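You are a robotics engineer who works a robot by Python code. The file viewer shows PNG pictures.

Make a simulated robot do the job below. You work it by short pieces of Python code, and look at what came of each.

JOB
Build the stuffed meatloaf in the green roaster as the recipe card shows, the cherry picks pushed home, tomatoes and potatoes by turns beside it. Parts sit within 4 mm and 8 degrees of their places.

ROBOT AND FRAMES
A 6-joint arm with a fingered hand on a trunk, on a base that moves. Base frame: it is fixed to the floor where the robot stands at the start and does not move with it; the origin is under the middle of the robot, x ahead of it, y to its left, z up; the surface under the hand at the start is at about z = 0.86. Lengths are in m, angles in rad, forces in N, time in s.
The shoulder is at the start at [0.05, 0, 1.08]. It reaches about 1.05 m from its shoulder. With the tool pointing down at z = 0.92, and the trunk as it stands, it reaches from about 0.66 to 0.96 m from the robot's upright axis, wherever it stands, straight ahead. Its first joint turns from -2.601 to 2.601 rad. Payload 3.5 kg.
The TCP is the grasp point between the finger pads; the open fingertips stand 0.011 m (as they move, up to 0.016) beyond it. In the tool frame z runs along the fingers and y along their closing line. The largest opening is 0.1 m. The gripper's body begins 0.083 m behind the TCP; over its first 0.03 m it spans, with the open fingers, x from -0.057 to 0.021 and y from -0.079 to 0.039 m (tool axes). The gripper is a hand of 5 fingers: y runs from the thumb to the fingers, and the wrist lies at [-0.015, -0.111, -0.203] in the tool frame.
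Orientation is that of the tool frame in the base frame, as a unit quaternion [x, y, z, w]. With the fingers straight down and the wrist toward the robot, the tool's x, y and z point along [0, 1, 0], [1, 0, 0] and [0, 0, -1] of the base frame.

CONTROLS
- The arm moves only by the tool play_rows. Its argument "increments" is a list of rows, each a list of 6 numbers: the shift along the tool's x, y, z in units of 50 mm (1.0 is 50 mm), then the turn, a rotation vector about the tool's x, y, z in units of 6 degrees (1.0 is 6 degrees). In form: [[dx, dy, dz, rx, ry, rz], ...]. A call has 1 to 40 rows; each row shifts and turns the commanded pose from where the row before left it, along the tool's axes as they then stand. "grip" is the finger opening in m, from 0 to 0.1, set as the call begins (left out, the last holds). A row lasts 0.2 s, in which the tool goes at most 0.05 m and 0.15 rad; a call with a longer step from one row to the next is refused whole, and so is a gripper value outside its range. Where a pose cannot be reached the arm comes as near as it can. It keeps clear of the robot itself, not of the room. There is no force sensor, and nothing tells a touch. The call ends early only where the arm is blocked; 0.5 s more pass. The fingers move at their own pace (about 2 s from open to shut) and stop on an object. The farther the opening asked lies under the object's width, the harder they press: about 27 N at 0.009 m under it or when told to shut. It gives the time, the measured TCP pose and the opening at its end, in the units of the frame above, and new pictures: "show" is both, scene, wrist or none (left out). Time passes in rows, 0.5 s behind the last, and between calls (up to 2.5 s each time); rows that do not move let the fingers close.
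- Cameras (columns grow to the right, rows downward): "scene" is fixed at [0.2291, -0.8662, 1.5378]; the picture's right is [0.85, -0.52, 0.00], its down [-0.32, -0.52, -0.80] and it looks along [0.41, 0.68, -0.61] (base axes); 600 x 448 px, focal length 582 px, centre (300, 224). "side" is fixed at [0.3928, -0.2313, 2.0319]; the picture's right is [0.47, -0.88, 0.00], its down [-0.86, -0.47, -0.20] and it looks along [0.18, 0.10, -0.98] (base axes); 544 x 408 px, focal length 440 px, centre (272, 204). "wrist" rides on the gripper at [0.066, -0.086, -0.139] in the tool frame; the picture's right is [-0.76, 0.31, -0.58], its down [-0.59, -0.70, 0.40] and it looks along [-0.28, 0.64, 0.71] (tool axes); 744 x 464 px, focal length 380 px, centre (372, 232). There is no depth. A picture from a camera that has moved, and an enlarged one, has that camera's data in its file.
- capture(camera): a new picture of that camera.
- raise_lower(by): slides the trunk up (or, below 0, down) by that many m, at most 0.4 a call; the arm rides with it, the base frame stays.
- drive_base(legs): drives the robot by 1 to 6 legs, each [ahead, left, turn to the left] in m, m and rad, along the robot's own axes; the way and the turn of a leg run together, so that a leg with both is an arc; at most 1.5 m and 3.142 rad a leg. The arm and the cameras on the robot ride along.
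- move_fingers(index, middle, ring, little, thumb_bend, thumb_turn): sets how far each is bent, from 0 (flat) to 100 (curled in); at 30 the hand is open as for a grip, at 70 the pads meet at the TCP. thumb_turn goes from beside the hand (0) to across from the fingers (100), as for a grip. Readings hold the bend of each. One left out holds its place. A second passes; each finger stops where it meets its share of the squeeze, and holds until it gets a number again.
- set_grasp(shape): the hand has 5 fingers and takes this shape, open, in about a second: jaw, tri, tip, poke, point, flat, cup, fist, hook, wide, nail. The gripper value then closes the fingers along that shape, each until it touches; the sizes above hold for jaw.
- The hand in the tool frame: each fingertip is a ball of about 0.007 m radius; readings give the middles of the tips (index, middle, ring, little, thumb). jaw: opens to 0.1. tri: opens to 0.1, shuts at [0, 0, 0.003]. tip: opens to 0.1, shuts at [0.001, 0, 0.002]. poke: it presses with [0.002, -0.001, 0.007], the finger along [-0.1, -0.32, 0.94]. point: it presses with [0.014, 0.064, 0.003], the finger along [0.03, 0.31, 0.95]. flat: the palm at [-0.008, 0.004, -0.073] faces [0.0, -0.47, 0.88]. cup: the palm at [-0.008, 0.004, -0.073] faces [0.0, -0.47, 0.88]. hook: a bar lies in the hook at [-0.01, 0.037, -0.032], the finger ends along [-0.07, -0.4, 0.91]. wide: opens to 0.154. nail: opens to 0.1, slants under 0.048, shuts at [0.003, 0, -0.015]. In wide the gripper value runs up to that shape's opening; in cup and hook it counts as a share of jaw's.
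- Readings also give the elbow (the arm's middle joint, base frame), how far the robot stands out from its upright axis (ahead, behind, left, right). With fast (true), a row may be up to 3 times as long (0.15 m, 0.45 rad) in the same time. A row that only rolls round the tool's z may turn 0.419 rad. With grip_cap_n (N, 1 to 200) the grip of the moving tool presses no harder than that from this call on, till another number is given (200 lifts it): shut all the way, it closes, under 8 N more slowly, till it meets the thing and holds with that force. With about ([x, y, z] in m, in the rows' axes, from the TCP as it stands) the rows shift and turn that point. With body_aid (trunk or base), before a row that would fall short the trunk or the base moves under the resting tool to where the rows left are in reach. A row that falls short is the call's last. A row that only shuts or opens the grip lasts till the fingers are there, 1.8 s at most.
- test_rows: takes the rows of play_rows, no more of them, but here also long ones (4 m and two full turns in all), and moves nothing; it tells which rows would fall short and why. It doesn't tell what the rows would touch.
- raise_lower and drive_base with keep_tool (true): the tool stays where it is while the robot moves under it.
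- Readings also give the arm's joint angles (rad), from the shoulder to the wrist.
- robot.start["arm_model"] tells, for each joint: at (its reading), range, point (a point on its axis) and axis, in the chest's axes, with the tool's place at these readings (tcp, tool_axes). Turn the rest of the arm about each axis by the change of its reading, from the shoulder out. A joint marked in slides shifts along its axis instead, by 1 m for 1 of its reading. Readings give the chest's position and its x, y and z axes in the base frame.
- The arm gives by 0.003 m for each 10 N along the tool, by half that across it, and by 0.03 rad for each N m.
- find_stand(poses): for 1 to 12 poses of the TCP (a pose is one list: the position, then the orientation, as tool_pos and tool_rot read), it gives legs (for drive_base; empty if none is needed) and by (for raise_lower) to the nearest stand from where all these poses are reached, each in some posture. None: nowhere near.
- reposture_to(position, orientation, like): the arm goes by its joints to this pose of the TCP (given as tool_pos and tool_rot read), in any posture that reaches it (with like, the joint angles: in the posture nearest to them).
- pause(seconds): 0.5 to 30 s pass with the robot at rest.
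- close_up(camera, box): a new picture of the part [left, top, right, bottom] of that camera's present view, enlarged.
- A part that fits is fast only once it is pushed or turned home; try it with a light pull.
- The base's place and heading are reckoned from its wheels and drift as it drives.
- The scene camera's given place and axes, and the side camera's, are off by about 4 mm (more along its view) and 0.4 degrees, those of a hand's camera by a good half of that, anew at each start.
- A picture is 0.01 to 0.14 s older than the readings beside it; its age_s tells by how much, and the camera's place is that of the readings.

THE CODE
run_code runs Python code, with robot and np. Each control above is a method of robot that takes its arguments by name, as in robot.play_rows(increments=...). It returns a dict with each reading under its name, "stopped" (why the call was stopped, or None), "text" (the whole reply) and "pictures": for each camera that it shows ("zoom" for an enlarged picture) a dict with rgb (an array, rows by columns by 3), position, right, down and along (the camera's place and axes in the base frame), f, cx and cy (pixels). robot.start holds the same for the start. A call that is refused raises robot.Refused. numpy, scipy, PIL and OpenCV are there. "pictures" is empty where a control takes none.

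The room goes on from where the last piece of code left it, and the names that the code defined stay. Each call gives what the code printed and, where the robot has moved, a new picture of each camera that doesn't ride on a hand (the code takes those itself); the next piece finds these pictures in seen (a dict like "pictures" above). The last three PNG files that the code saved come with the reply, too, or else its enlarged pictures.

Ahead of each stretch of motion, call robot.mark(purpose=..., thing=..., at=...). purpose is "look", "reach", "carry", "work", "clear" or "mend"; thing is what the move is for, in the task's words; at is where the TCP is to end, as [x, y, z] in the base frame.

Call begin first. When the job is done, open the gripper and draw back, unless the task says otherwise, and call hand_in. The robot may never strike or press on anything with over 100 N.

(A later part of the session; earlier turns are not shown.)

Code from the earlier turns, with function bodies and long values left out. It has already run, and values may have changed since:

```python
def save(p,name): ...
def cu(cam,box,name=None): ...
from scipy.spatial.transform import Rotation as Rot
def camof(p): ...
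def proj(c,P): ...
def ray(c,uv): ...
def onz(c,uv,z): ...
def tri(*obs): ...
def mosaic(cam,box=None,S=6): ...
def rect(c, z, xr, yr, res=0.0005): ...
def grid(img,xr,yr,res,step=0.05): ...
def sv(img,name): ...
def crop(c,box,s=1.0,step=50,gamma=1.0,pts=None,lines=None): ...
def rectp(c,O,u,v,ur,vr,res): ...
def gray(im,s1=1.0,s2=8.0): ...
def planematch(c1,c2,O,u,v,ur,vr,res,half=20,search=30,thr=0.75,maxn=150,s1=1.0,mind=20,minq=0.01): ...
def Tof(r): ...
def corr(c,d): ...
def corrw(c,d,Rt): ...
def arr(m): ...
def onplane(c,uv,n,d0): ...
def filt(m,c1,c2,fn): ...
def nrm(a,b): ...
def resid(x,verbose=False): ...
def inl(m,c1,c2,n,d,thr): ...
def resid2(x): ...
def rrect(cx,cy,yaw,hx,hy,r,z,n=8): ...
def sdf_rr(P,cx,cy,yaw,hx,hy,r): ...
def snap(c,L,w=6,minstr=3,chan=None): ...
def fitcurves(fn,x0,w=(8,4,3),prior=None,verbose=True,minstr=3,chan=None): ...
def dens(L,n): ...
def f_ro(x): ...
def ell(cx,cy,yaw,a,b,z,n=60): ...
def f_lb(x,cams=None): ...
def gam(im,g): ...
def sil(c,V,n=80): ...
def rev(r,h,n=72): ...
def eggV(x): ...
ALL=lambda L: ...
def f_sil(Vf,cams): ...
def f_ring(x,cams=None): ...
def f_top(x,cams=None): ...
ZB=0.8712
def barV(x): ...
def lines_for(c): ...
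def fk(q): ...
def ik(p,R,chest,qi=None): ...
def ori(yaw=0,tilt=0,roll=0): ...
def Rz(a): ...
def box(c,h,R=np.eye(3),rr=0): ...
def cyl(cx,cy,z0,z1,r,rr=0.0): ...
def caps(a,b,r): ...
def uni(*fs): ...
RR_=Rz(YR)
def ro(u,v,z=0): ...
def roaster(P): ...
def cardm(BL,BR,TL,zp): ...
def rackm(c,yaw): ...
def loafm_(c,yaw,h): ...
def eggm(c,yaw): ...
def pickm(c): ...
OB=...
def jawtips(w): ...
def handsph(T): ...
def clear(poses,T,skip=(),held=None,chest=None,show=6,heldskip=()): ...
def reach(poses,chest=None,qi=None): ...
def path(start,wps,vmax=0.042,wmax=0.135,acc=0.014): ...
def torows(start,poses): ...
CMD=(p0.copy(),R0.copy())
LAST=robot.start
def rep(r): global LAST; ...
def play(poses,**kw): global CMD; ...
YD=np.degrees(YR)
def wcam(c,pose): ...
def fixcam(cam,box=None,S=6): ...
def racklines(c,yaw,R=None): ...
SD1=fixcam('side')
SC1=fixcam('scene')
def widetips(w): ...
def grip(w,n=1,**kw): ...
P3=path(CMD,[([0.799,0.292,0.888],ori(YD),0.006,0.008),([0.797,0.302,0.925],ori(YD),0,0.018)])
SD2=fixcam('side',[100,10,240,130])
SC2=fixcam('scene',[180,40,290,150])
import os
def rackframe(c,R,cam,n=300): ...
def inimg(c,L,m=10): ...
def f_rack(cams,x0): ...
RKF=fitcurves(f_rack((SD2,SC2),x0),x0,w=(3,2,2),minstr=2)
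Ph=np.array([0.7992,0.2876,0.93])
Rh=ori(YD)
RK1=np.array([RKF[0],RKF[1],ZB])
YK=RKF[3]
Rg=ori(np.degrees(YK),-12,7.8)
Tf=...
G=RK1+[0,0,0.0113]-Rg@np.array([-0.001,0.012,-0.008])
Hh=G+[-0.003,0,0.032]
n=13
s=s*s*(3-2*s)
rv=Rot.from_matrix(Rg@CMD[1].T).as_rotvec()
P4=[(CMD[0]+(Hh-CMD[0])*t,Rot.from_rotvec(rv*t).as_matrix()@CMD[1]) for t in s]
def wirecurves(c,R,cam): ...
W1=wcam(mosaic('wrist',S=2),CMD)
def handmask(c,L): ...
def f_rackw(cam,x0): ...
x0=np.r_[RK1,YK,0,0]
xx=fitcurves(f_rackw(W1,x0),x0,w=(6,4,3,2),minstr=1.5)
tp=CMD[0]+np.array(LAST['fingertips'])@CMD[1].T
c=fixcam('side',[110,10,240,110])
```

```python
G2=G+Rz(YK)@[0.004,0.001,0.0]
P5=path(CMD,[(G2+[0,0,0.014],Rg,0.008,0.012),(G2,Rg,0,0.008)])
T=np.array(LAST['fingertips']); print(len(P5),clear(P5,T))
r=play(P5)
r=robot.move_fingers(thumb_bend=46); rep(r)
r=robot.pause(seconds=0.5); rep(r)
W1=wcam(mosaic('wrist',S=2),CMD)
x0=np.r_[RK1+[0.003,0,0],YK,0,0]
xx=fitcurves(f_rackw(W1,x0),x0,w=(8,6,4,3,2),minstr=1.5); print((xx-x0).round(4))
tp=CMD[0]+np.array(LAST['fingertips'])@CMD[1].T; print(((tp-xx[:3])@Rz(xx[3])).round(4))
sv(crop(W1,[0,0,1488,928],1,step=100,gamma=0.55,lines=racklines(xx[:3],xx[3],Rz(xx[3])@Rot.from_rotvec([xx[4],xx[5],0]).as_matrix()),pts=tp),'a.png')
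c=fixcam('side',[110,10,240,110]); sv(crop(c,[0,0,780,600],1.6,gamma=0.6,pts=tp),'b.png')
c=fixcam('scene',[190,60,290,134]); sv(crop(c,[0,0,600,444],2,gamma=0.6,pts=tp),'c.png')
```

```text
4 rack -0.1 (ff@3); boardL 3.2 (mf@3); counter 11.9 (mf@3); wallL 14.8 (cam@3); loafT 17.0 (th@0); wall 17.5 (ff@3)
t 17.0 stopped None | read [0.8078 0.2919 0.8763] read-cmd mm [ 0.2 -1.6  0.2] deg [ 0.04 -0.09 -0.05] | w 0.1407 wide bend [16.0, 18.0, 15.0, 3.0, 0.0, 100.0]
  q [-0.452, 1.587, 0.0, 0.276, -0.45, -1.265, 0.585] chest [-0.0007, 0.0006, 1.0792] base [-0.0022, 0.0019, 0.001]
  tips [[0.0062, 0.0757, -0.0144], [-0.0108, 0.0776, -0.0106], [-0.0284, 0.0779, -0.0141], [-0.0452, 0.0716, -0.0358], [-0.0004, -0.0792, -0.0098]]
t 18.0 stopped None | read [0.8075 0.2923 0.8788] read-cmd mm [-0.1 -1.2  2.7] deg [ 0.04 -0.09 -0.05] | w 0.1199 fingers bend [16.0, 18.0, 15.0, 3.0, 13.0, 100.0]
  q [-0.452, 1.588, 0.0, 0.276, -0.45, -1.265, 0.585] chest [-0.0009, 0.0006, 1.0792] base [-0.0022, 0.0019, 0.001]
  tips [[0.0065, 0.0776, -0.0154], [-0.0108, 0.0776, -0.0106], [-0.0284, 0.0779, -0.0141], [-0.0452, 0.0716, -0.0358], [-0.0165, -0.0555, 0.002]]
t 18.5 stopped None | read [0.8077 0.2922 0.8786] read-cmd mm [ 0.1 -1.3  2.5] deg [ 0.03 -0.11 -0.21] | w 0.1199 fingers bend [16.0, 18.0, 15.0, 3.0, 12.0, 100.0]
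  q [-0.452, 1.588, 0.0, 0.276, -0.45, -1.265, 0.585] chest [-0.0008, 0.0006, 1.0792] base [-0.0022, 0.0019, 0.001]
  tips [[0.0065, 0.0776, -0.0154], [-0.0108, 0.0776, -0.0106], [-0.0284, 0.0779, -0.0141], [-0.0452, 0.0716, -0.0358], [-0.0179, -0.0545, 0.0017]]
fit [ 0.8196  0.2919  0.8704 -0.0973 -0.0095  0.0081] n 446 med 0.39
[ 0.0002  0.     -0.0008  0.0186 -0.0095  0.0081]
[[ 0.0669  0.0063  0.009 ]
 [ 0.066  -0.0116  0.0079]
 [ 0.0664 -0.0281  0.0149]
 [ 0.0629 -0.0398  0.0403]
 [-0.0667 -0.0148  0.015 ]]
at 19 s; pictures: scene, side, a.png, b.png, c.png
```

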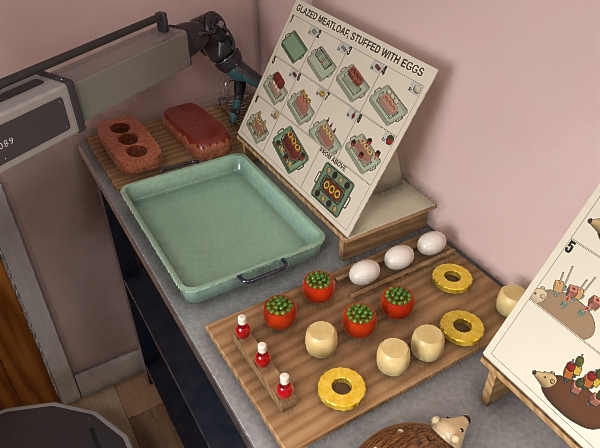

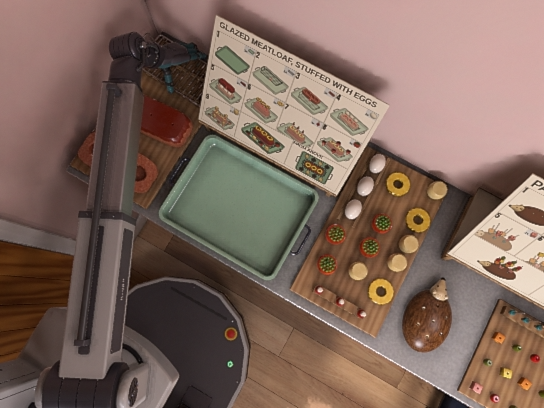

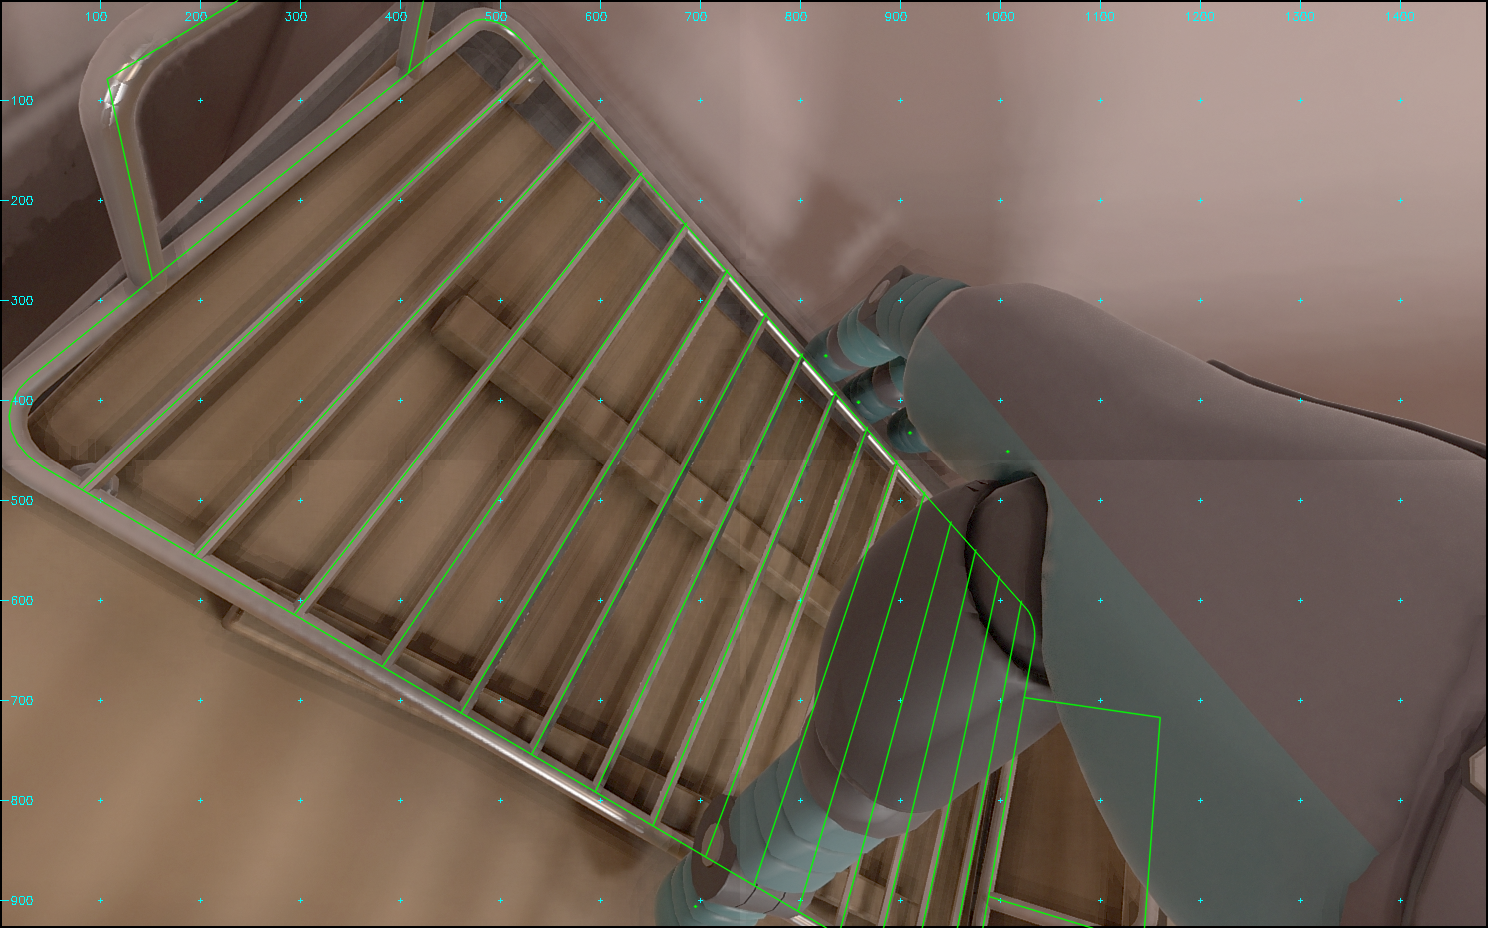

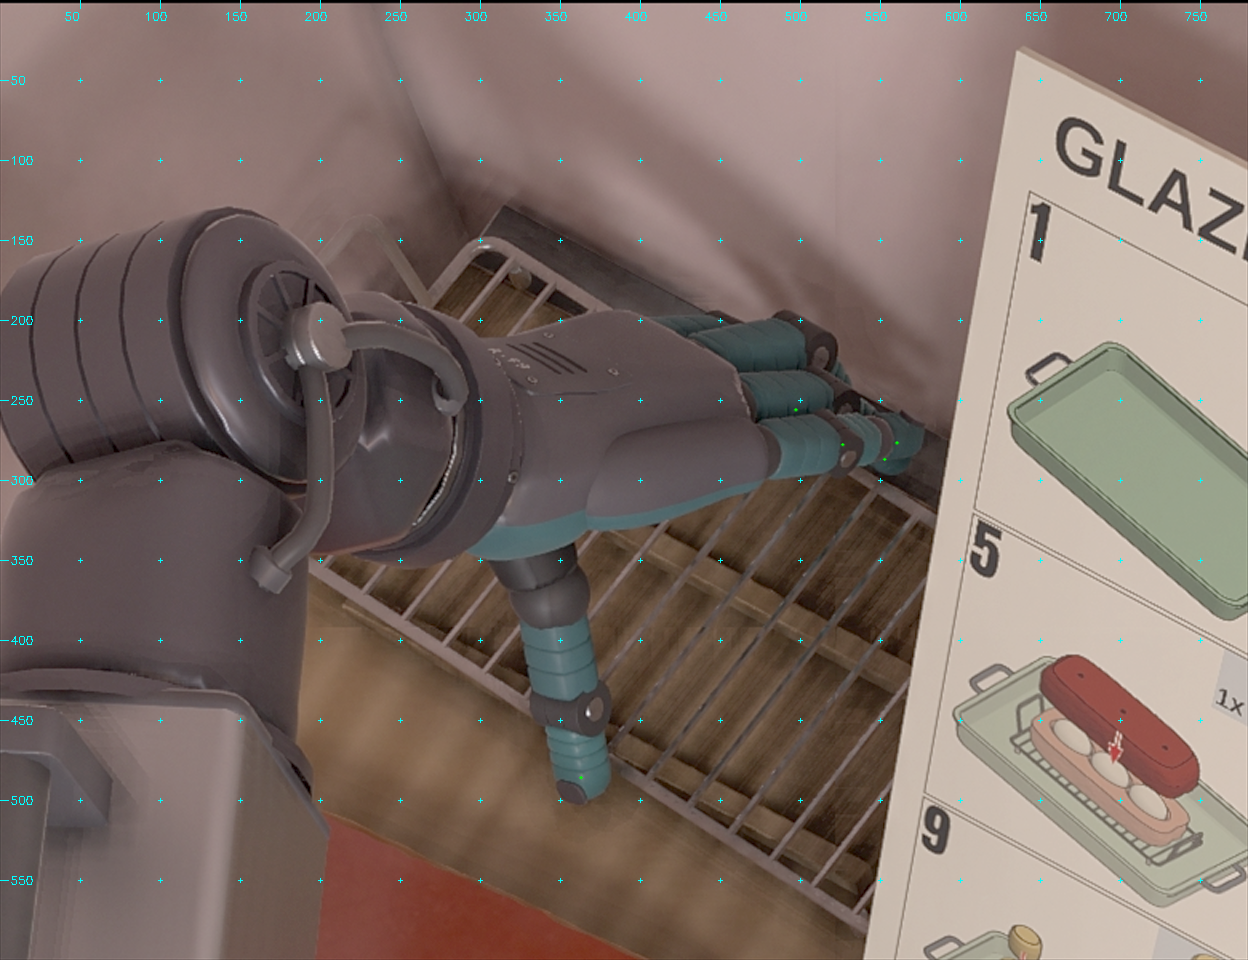

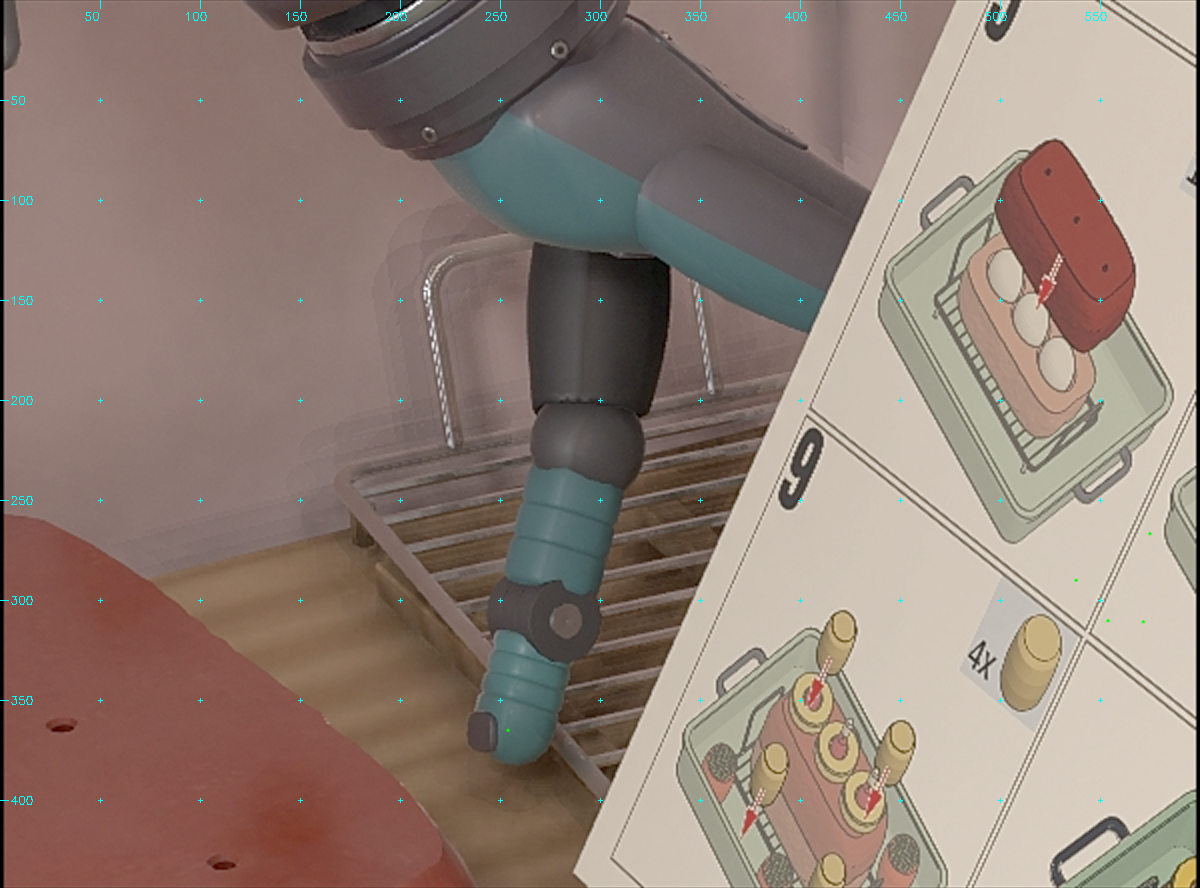

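```python
r=robot.move_fingers(thumb_bend=24,thumb_turn=98); rep(r)
def rackcheck(x0):
    global W1
    W1=wcam(mosaic('wrist',S=2),CMD)
    xx=fitcurves(f_rackw(W1,x0),x0,w=(8,6,4,3,2),minstr=1.5)
    R=Rz(xx[3])@Rot.from_rotvec([xx[4],xx[5],0]).as_matrix()
    tp=CMD[0]+np.array(LAST['fingertips'])@CMD[1].T; print(((tp-xx[:3])@R).round(4))
    sv(crop(W1,[0,0,1488,928],0.8,step=0,gamma=0.55,lines=racklines(xx[:3],xx[3],R),pts=tp),'a.png')
    return xx,tp
xx,tp=rackcheck(xx)
c=fixcam('scene',[190,60,290,134]); sv(crop(c,[0,0,600,444],2,gamma=0.6,pts=tp),'c.png')
```

```text
t 19.5 stopped None | read [0.8079 0.2921 0.8784] read-cmd mm [ 0.3 -1.4  2.3] deg [-0.04 -0.17 -0.04] | w 0.1261 fingers bend [17.0, 18.0, 15.0, 3.0, 20.0, 99.0]
  q [-0.452, 1.588, 0.0, 0.276, -0.45, -1.264, 0.585] chest [-0.0007, 0.0006, 1.0792] base [-0.0022, 0.0019, 0.001]
  tips [[0.0062, 0.0762, -0.0139], [-0.0108, 0.0776, -0.0106], [-0.0284, 0.0779, -0.0141], [-0.0452, 0.0716, -0.0358], [0.0009, -0.0639, 0.002]]
fit [ 0.8194  0.292   0.8708 -0.0973 -0.0108  0.0008] n 405 med 0.28
[[ 0.0656  0.0057  0.0075]
 [ 0.0662 -0.0117  0.0074]
 [ 0.0667 -0.0283  0.0143]
 [ 0.0631 -0.0403  0.0395]
 [-0.0754  0.0038  0.0116]]
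at 20 s; pictures: scene, side, a.png, c.png
```

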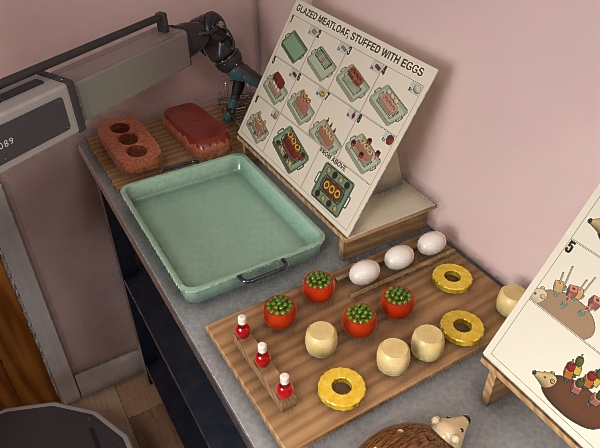

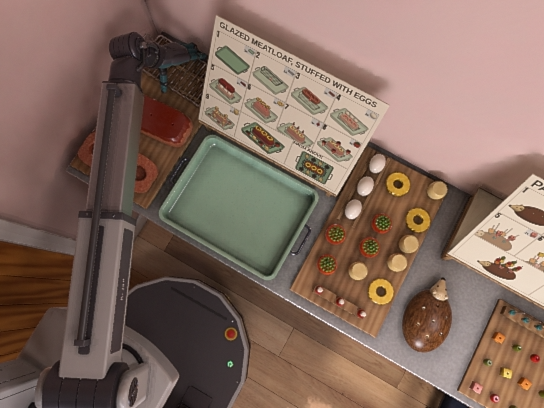

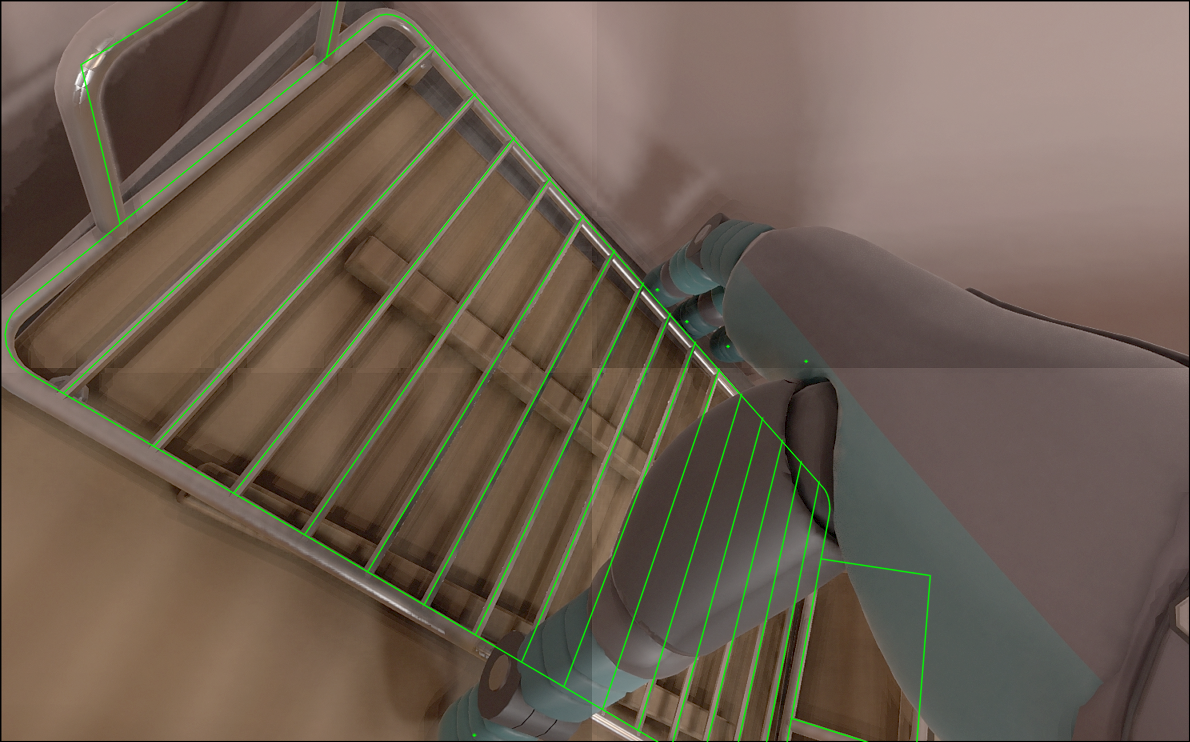

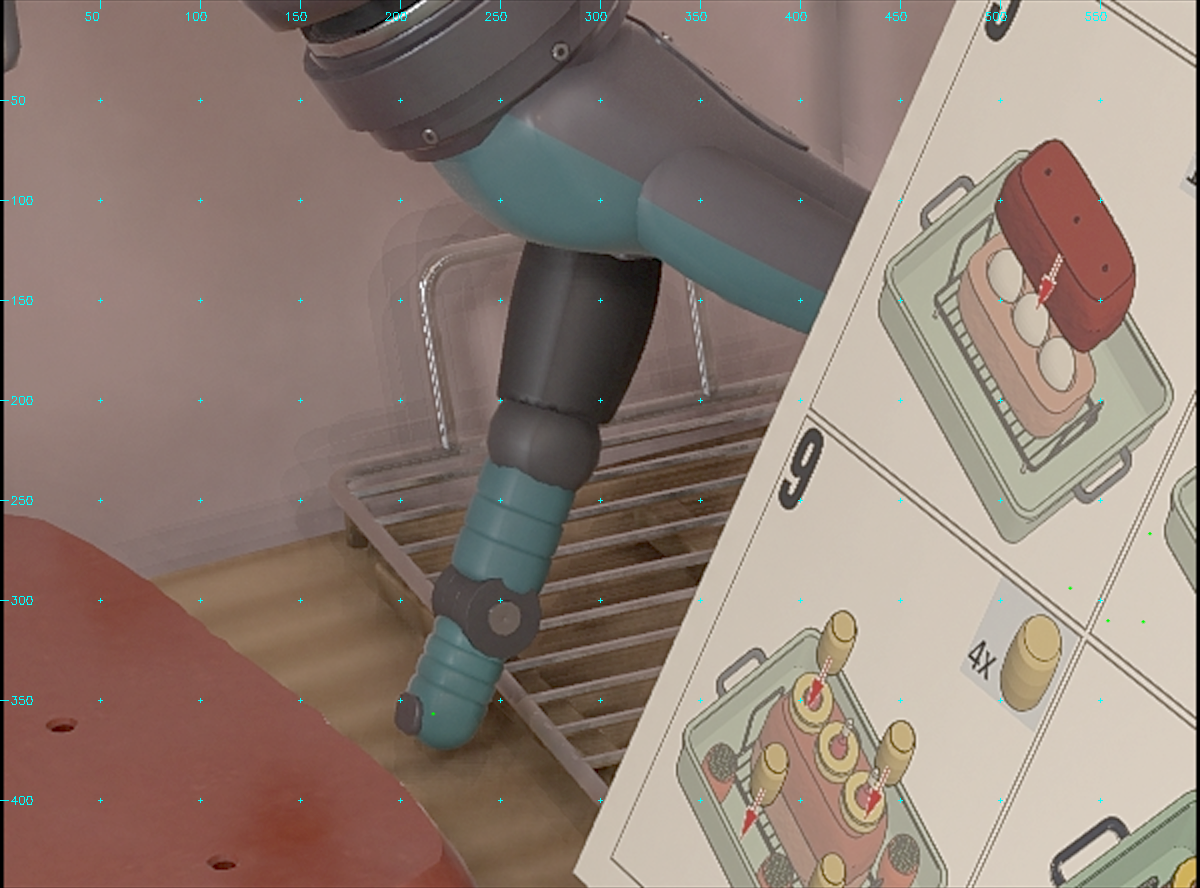

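```python
r=robot.move_fingers(thumb_bend=46); rep(r)
xx,tp=rackcheck(xx)
c=fixcam('scene',[190,60,290,134]); sv(crop(c,[0,0,600,444],2,gamma=0.6,pts=tp),'c.png')
```

```text
t 20.7 stopped None | read [0.8078 0.2921 0.8786] read-cmd mm [ 0.2 -1.4  2.5] deg [ 0.04 -0.09 -0.05] | w 0.122 fingers bend [16.0, 18.0, 15.0, 3.0, 15.0, 100.0]
  q [-0.452, 1.588, 0.0, 0.276, -0.45, -1.265, 0.583] chest [-0.0008, 0.0005, 1.0792] base [-0.0022, 0.0019, 0.001]
  tips [[0.0063, 0.076, -0.015], [-0.0108, 0.0776, -0.0106], [-0.0284, 0.0779, -0.0141], [-0.0452, 0.0716, -0.0358], [0.0061, -0.0602, 0.004]]
fit [ 0.8183  0.292   0.8704 -0.097  -0.0077  0.0009] n 452 med 0.26
[[ 0.0666  0.006   0.0089]
 [ 0.0673 -0.0117  0.0079]
 [ 0.0677 -0.0282  0.0148]
 [ 0.0642 -0.0401  0.04  ]
 [-0.0709  0.0084  0.0085]]
at 21 s; pictures: scene, side, a.png, c.png
```

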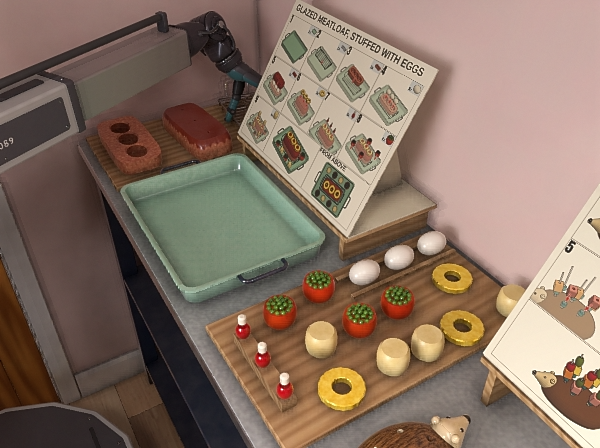

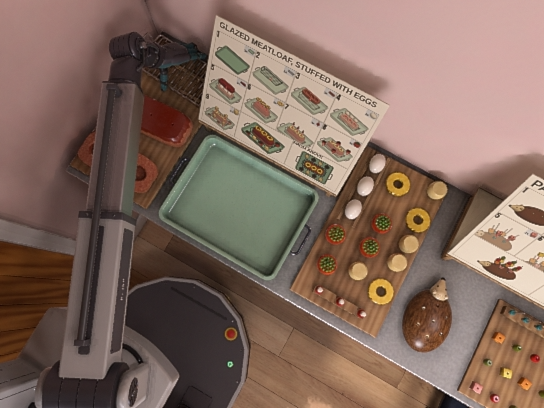

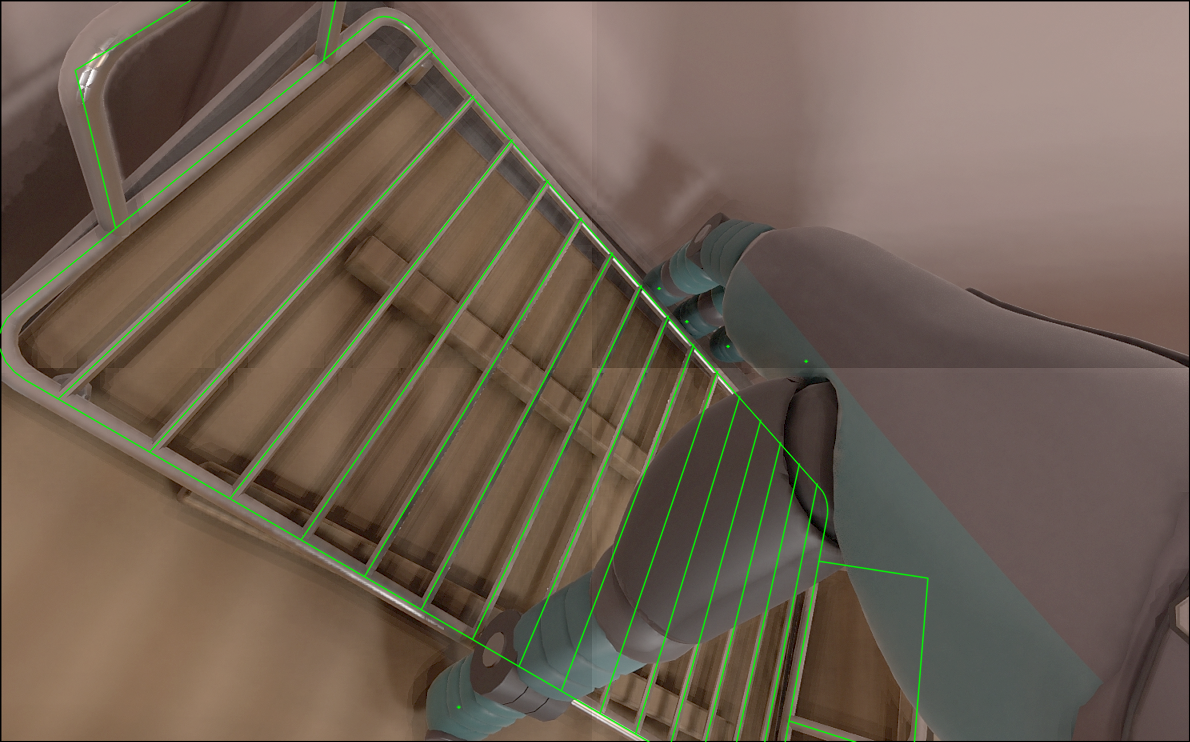

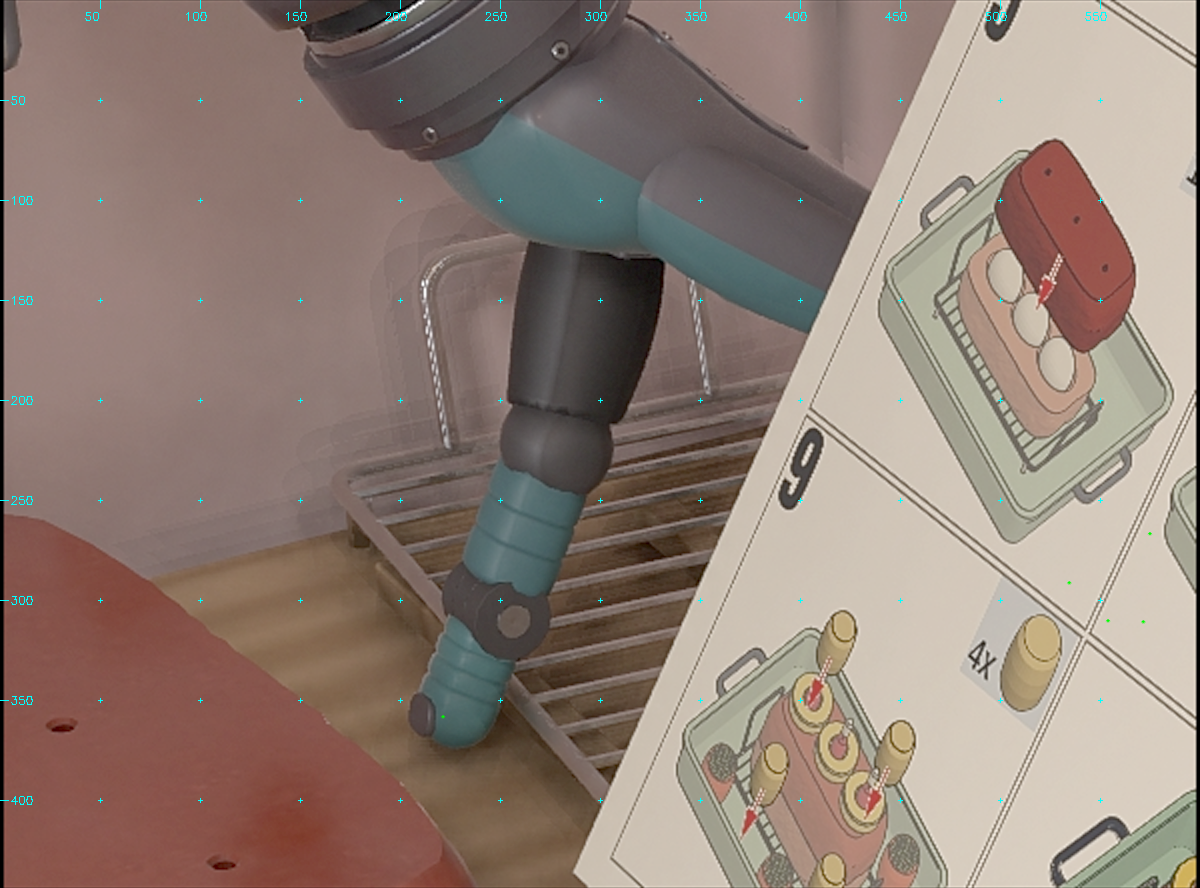

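```python
P6=path(CMD,[(CMD[0]+[0,0.001,0.010],Rg,0,0.003)])
print(len(P6))
r=play(P6)
r=robot.pause(seconds=0.5); rep(r)
xx0=xx.copy()
x0=xx.copy(); x0[2]+=0.009
xx,tp=rackcheck(x0)
c=fixcam('scene',[190,60,290,134]); sv(crop(c,[0,0,600,444],2,gamma=0.6,pts=tp),'c.png')
```

```text
4
t 21.9 stopped None | read [0.8077 0.2928 0.8863] read-cmd mm [ 0.1 -1.7  0.2] deg [-0.04 -0.17 -0.04] | w 0.1217 fingers bend [17.0, 18.0, 15.0, 3.0, 17.0, 98.0]
  q [-0.454, 1.599, 0.0, 0.276, -0.45, -1.276, 0.581] chest [-0.0008, 0.0006, 1.0792] base [-0.0022, 0.0019, 0.001]
  tips [[0.0059, 0.075, -0.0135], [-0.0108, 0.0776, -0.0106], [-0.0284, 0.0779, -0.0141], [-0.0452, 0.0716, -0.0358], [0.0073, -0.0603, 0.0036]]
t 22.4 stopped None | read [0.8077 0.2928 0.8862] read-cmd mm [ 0.1 -1.7  0.1] deg [-0.04 -0.17 -0.04] | w 0.1208 fingers bend [17.0, 18.0, 15.0, 3.0, 14.0, 100.0]
  q [-0.454, 1.599, 0.0, 0.276, -0.45, -1.276, 0.581] chest [-0.0008, 0.0006, 1.0792] base [-0.0022, 0.0019, 0.001]
  tips [[0.0059, 0.075, -0.0135], [-0.0108, 0.0776, -0.0106], [-0.0284, 0.0779, -0.0141], [-0.0452, 0.0716, -0.0358], [0.0051, -0.0608, 0.0034]]
fit [ 0.8183  0.2915  0.8776 -0.0989 -0.0227 -0.0236] n 386 med 0.46
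[[ 0.0655  0.0069  0.009 ]
 [ 0.0674 -0.0102  0.0089]
 [ 0.0681 -0.0268  0.0156]
 [ 0.0652 -0.0391  0.0407]
 [-0.0712  0.0087  0.0141]]
at 22 s; pictures: scene, side, a.png, c.png
```

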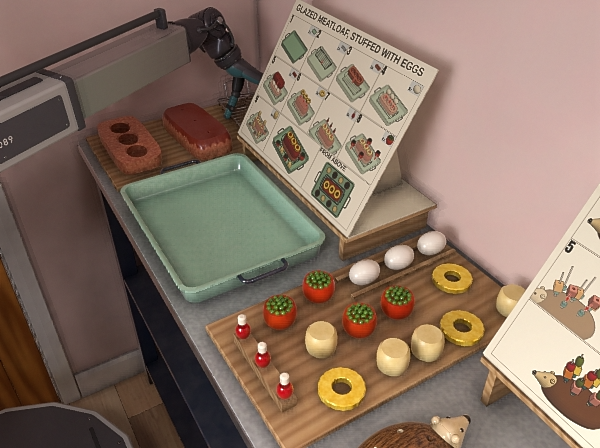

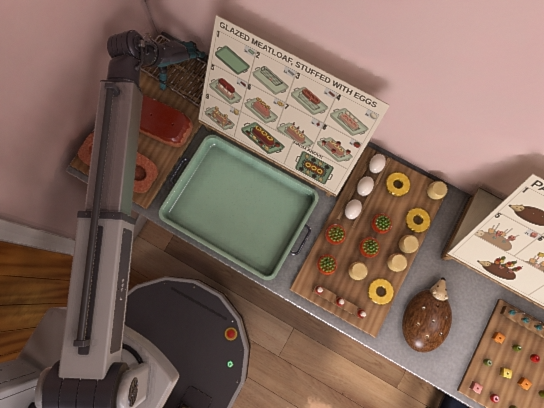

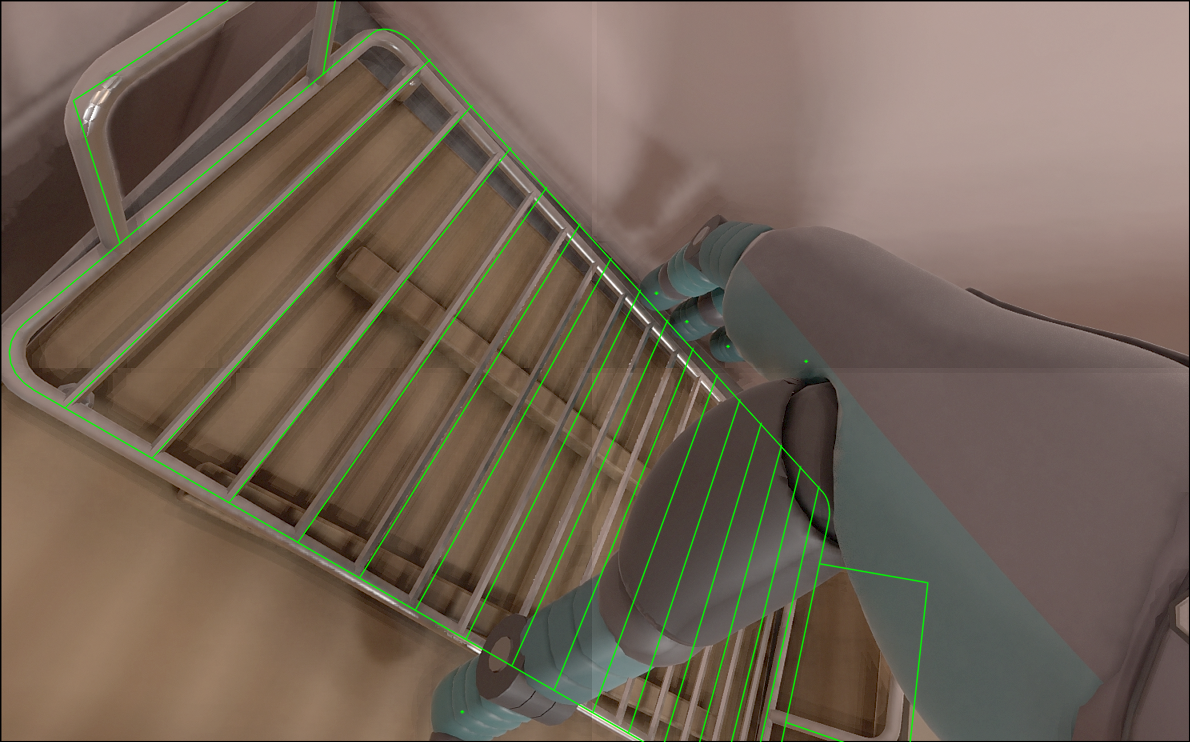

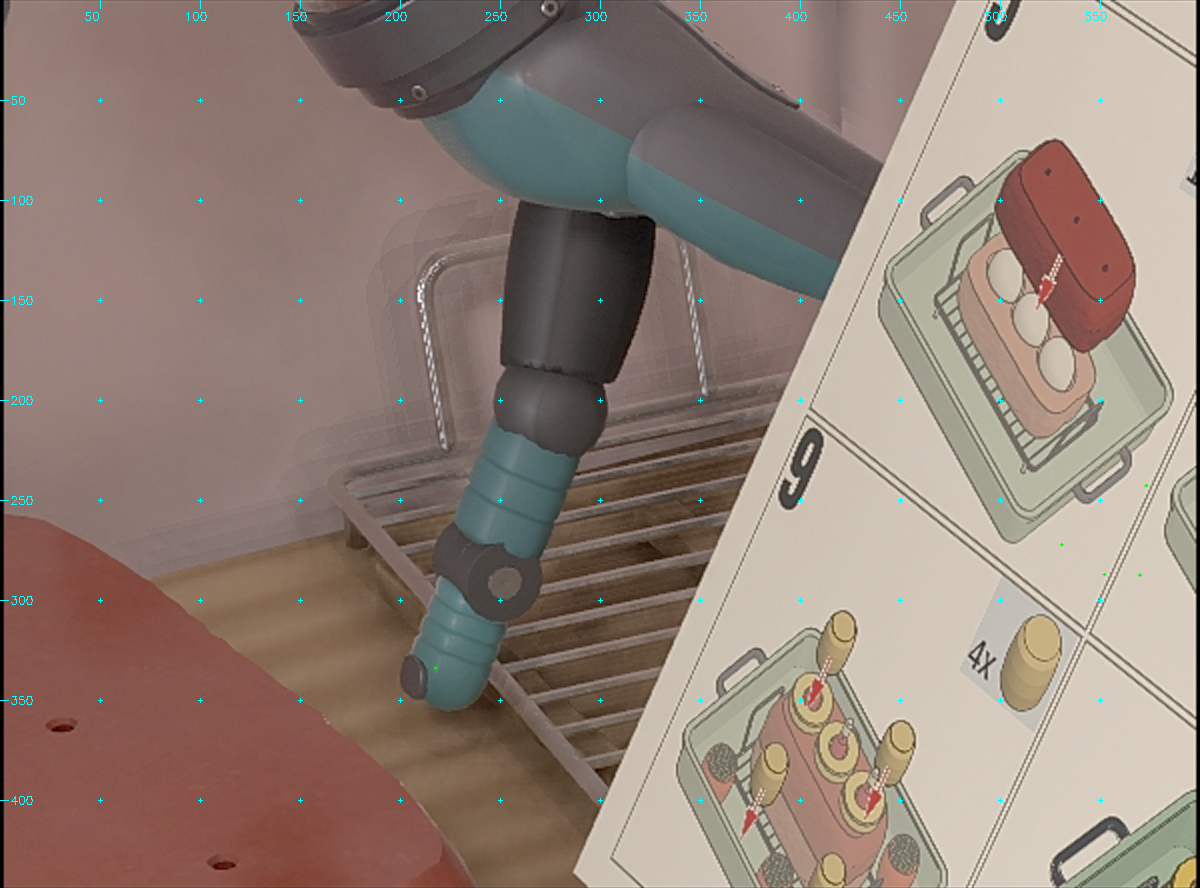

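```python
SD2=fixcam('side',[100,10,240,130]); SC2=fixcam('scene',[180,40,290,150])
x0=np.array([0.8185,0.292,ZB+0.002,-0.098,-0.02,0])
def f_rack2(x):
    R=Rz(x[3])@Rot.from_rotvec([x[4],x[5],0]).as_matrix(); o=[]
    for c in (SD2,SC2):
        for L,L0 in zip(wirecurves(x[:3],R,c),wirecurves(x0[:3],Rz(x0[3]),c)): o.append((c,L,inimg(c,L0)))
    return o
xf=fitcurves(f_rack2,x0,w=(3,2,2,2),minstr=2)
Rk=Rz(xf[3])@Rot.from_rotvec([xf[4],xf[5],0]).as_matrix()
xw,tp=rackcheck(xf)
sv(crop(SD2,[200,100,840,700],1.8,gamma=0.6,step=0,lines=racklines(xf[:3],0,Rk)[:1],pts=tp),'b.png')
sv(crop(SC2,[150,250,500,650],3,gamma=0.6,step=0,lines=racklines(xf[:3],0,Rk)[:1],pts=tp),'c.png')
```

```text
fit [ 0.8197  0.2931  0.8718 -0.1037 -0.0159 -0.0033] n 992 med 0.53
fit [ 0.8187  0.2922  0.8722 -0.0961 -0.008   0.0017] n 477 med 0.25
[[ 0.065   0.0061  0.016 ]
 [ 0.0668 -0.0109  0.0162]
 [ 0.0672 -0.0275  0.0231]
 [ 0.0637 -0.0394  0.0483]
 [-0.0719  0.0084  0.0176]]
at 22 s; pictures: a.png, b.png, c.png
```

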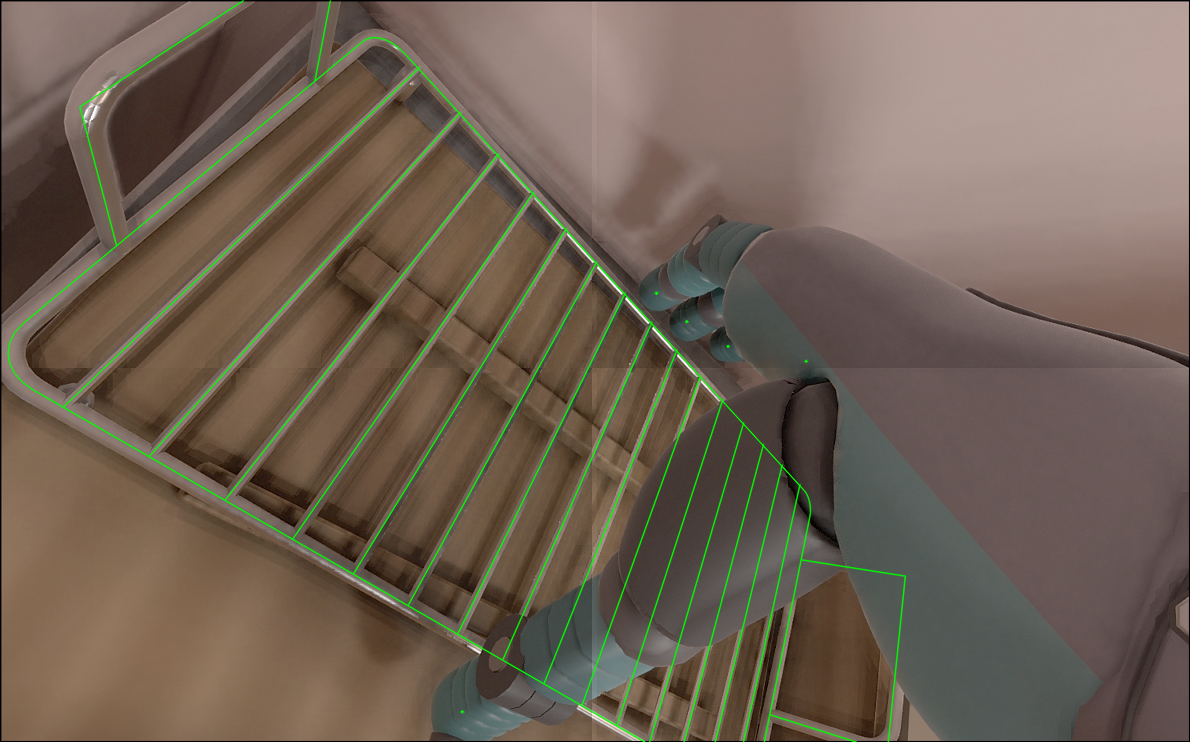

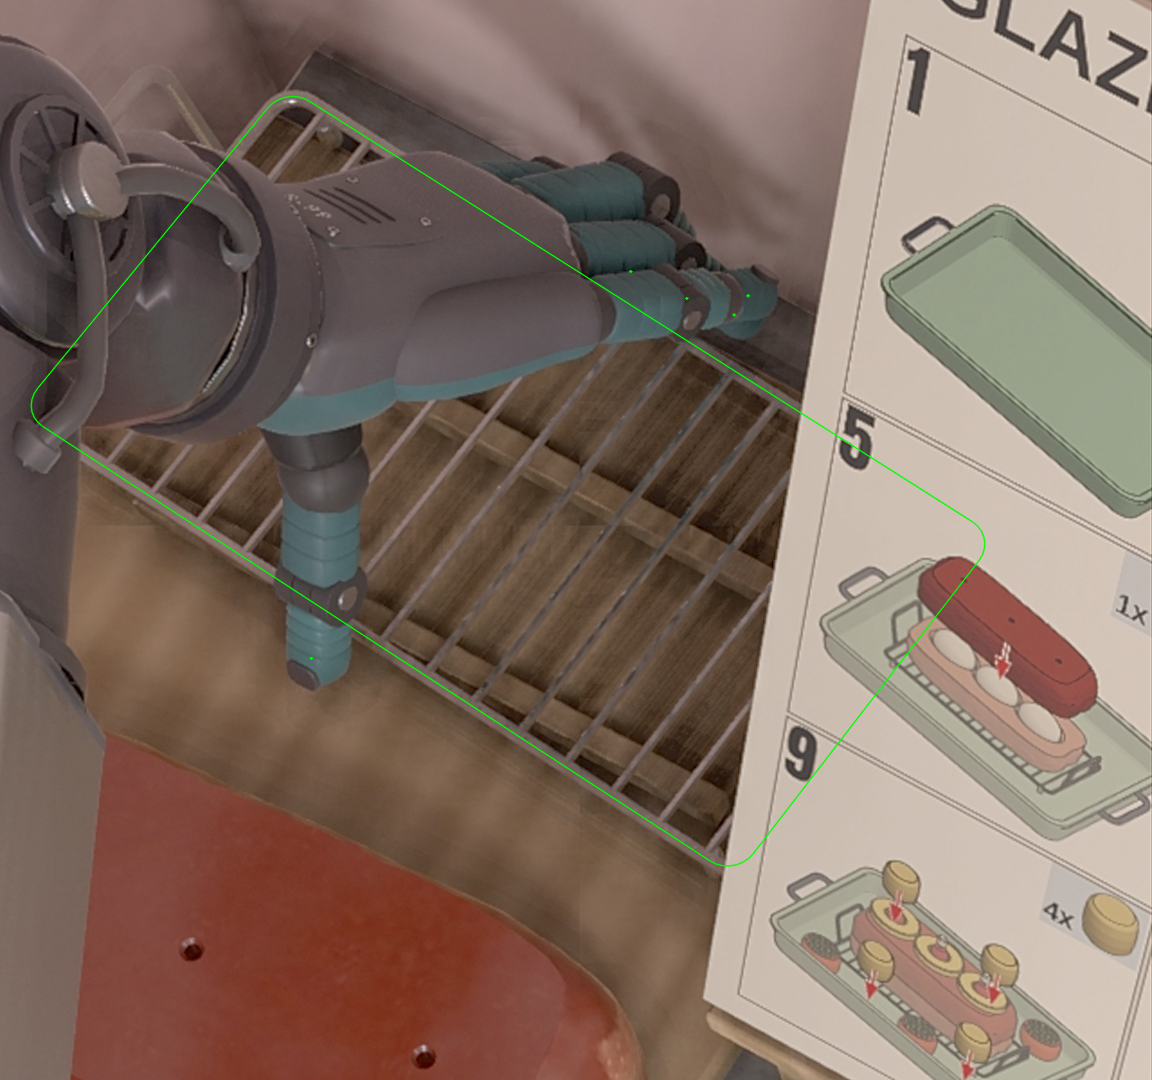

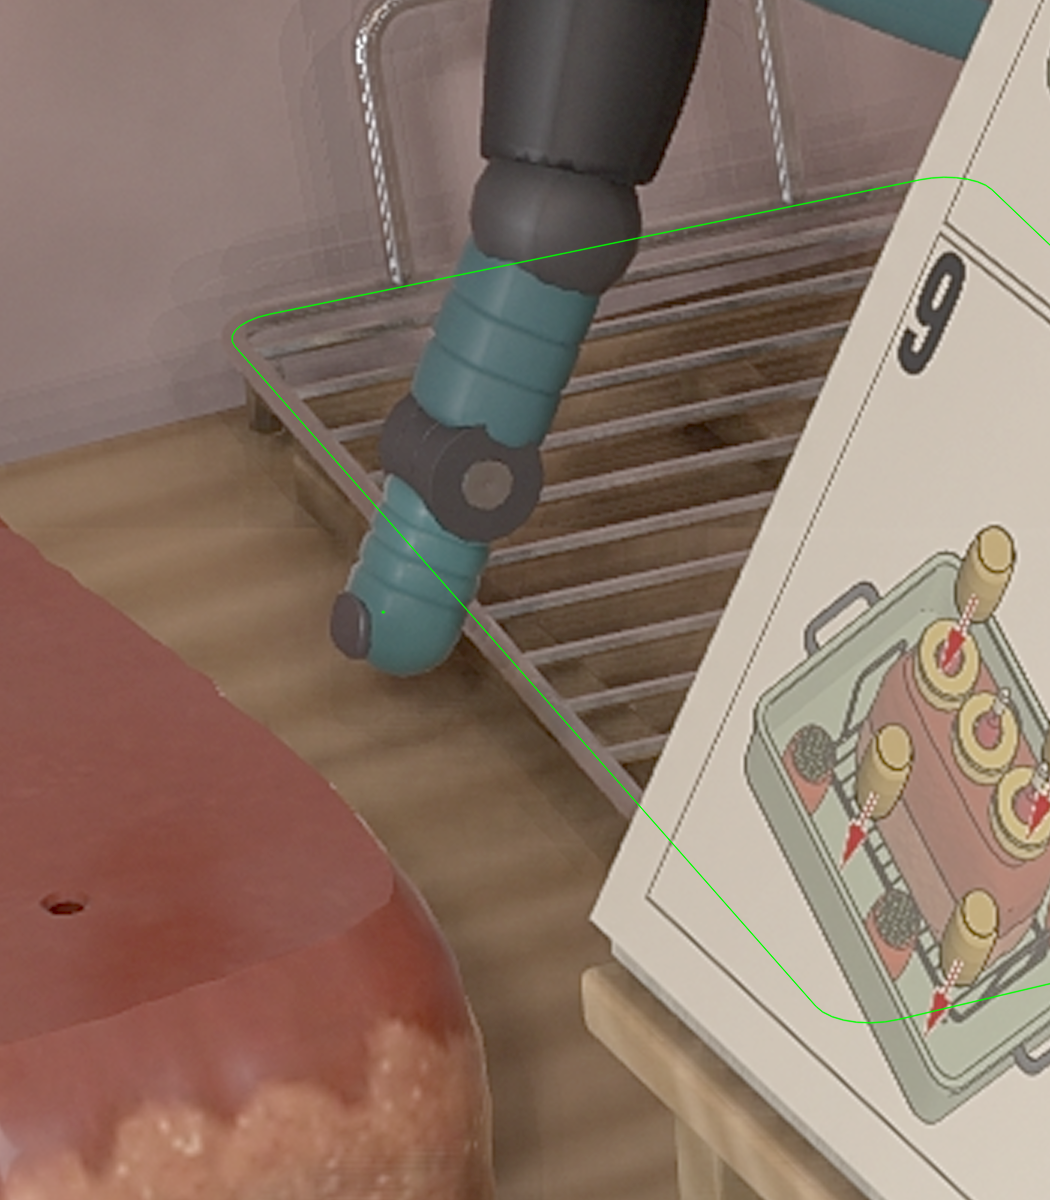

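```python
r=robot.move_fingers(thumb_bend=27,thumb_turn=98); rep(r)
xw,tp=rackcheck(xw)
c=fixcam('scene',[190,60,290,134]); sv(crop(c,[0,0,600,444],2,gamma=0.6,pts=tp),'c.png')
```

```text
t 23.3 stopped None | read [0.8077 0.2928 0.8862] read-cmd mm [ 0.1 -1.7  0.1] deg [-0.04 -0.17 -0.04] | w 0.1247 fingers bend [17.0, 18.0, 15.0, 3.0, 18.0, 100.0]
  q [-0.454, 1.599, 0.0, 0.276, -0.45, -1.276, 0.581] chest [-0.0008, 0.0006, 1.0792] base [-0.0022, 0.0019, 0.001]
  tips [[0.0059, 0.075, -0.0135], [-0.0108, 0.0776, -0.0106], [-0.0284, 0.0779, -0.0141], [-0.0452, 0.0716, -0.0358], [0.0032, -0.0638, 0.0034]]
fit [ 0.8187  0.2922  0.8722 -0.0961 -0.008   0.0016] n 475 med 0.24
[[ 0.065   0.0061  0.016 ]
 [ 0.0668 -0.011   0.0162]
 [ 0.0672 -0.0275  0.0231]
 [ 0.0637 -0.0394  0.0483]
 [-0.0749  0.0067  0.0184]]
at 23 s; pictures: scene, side, a.png, c.png
```

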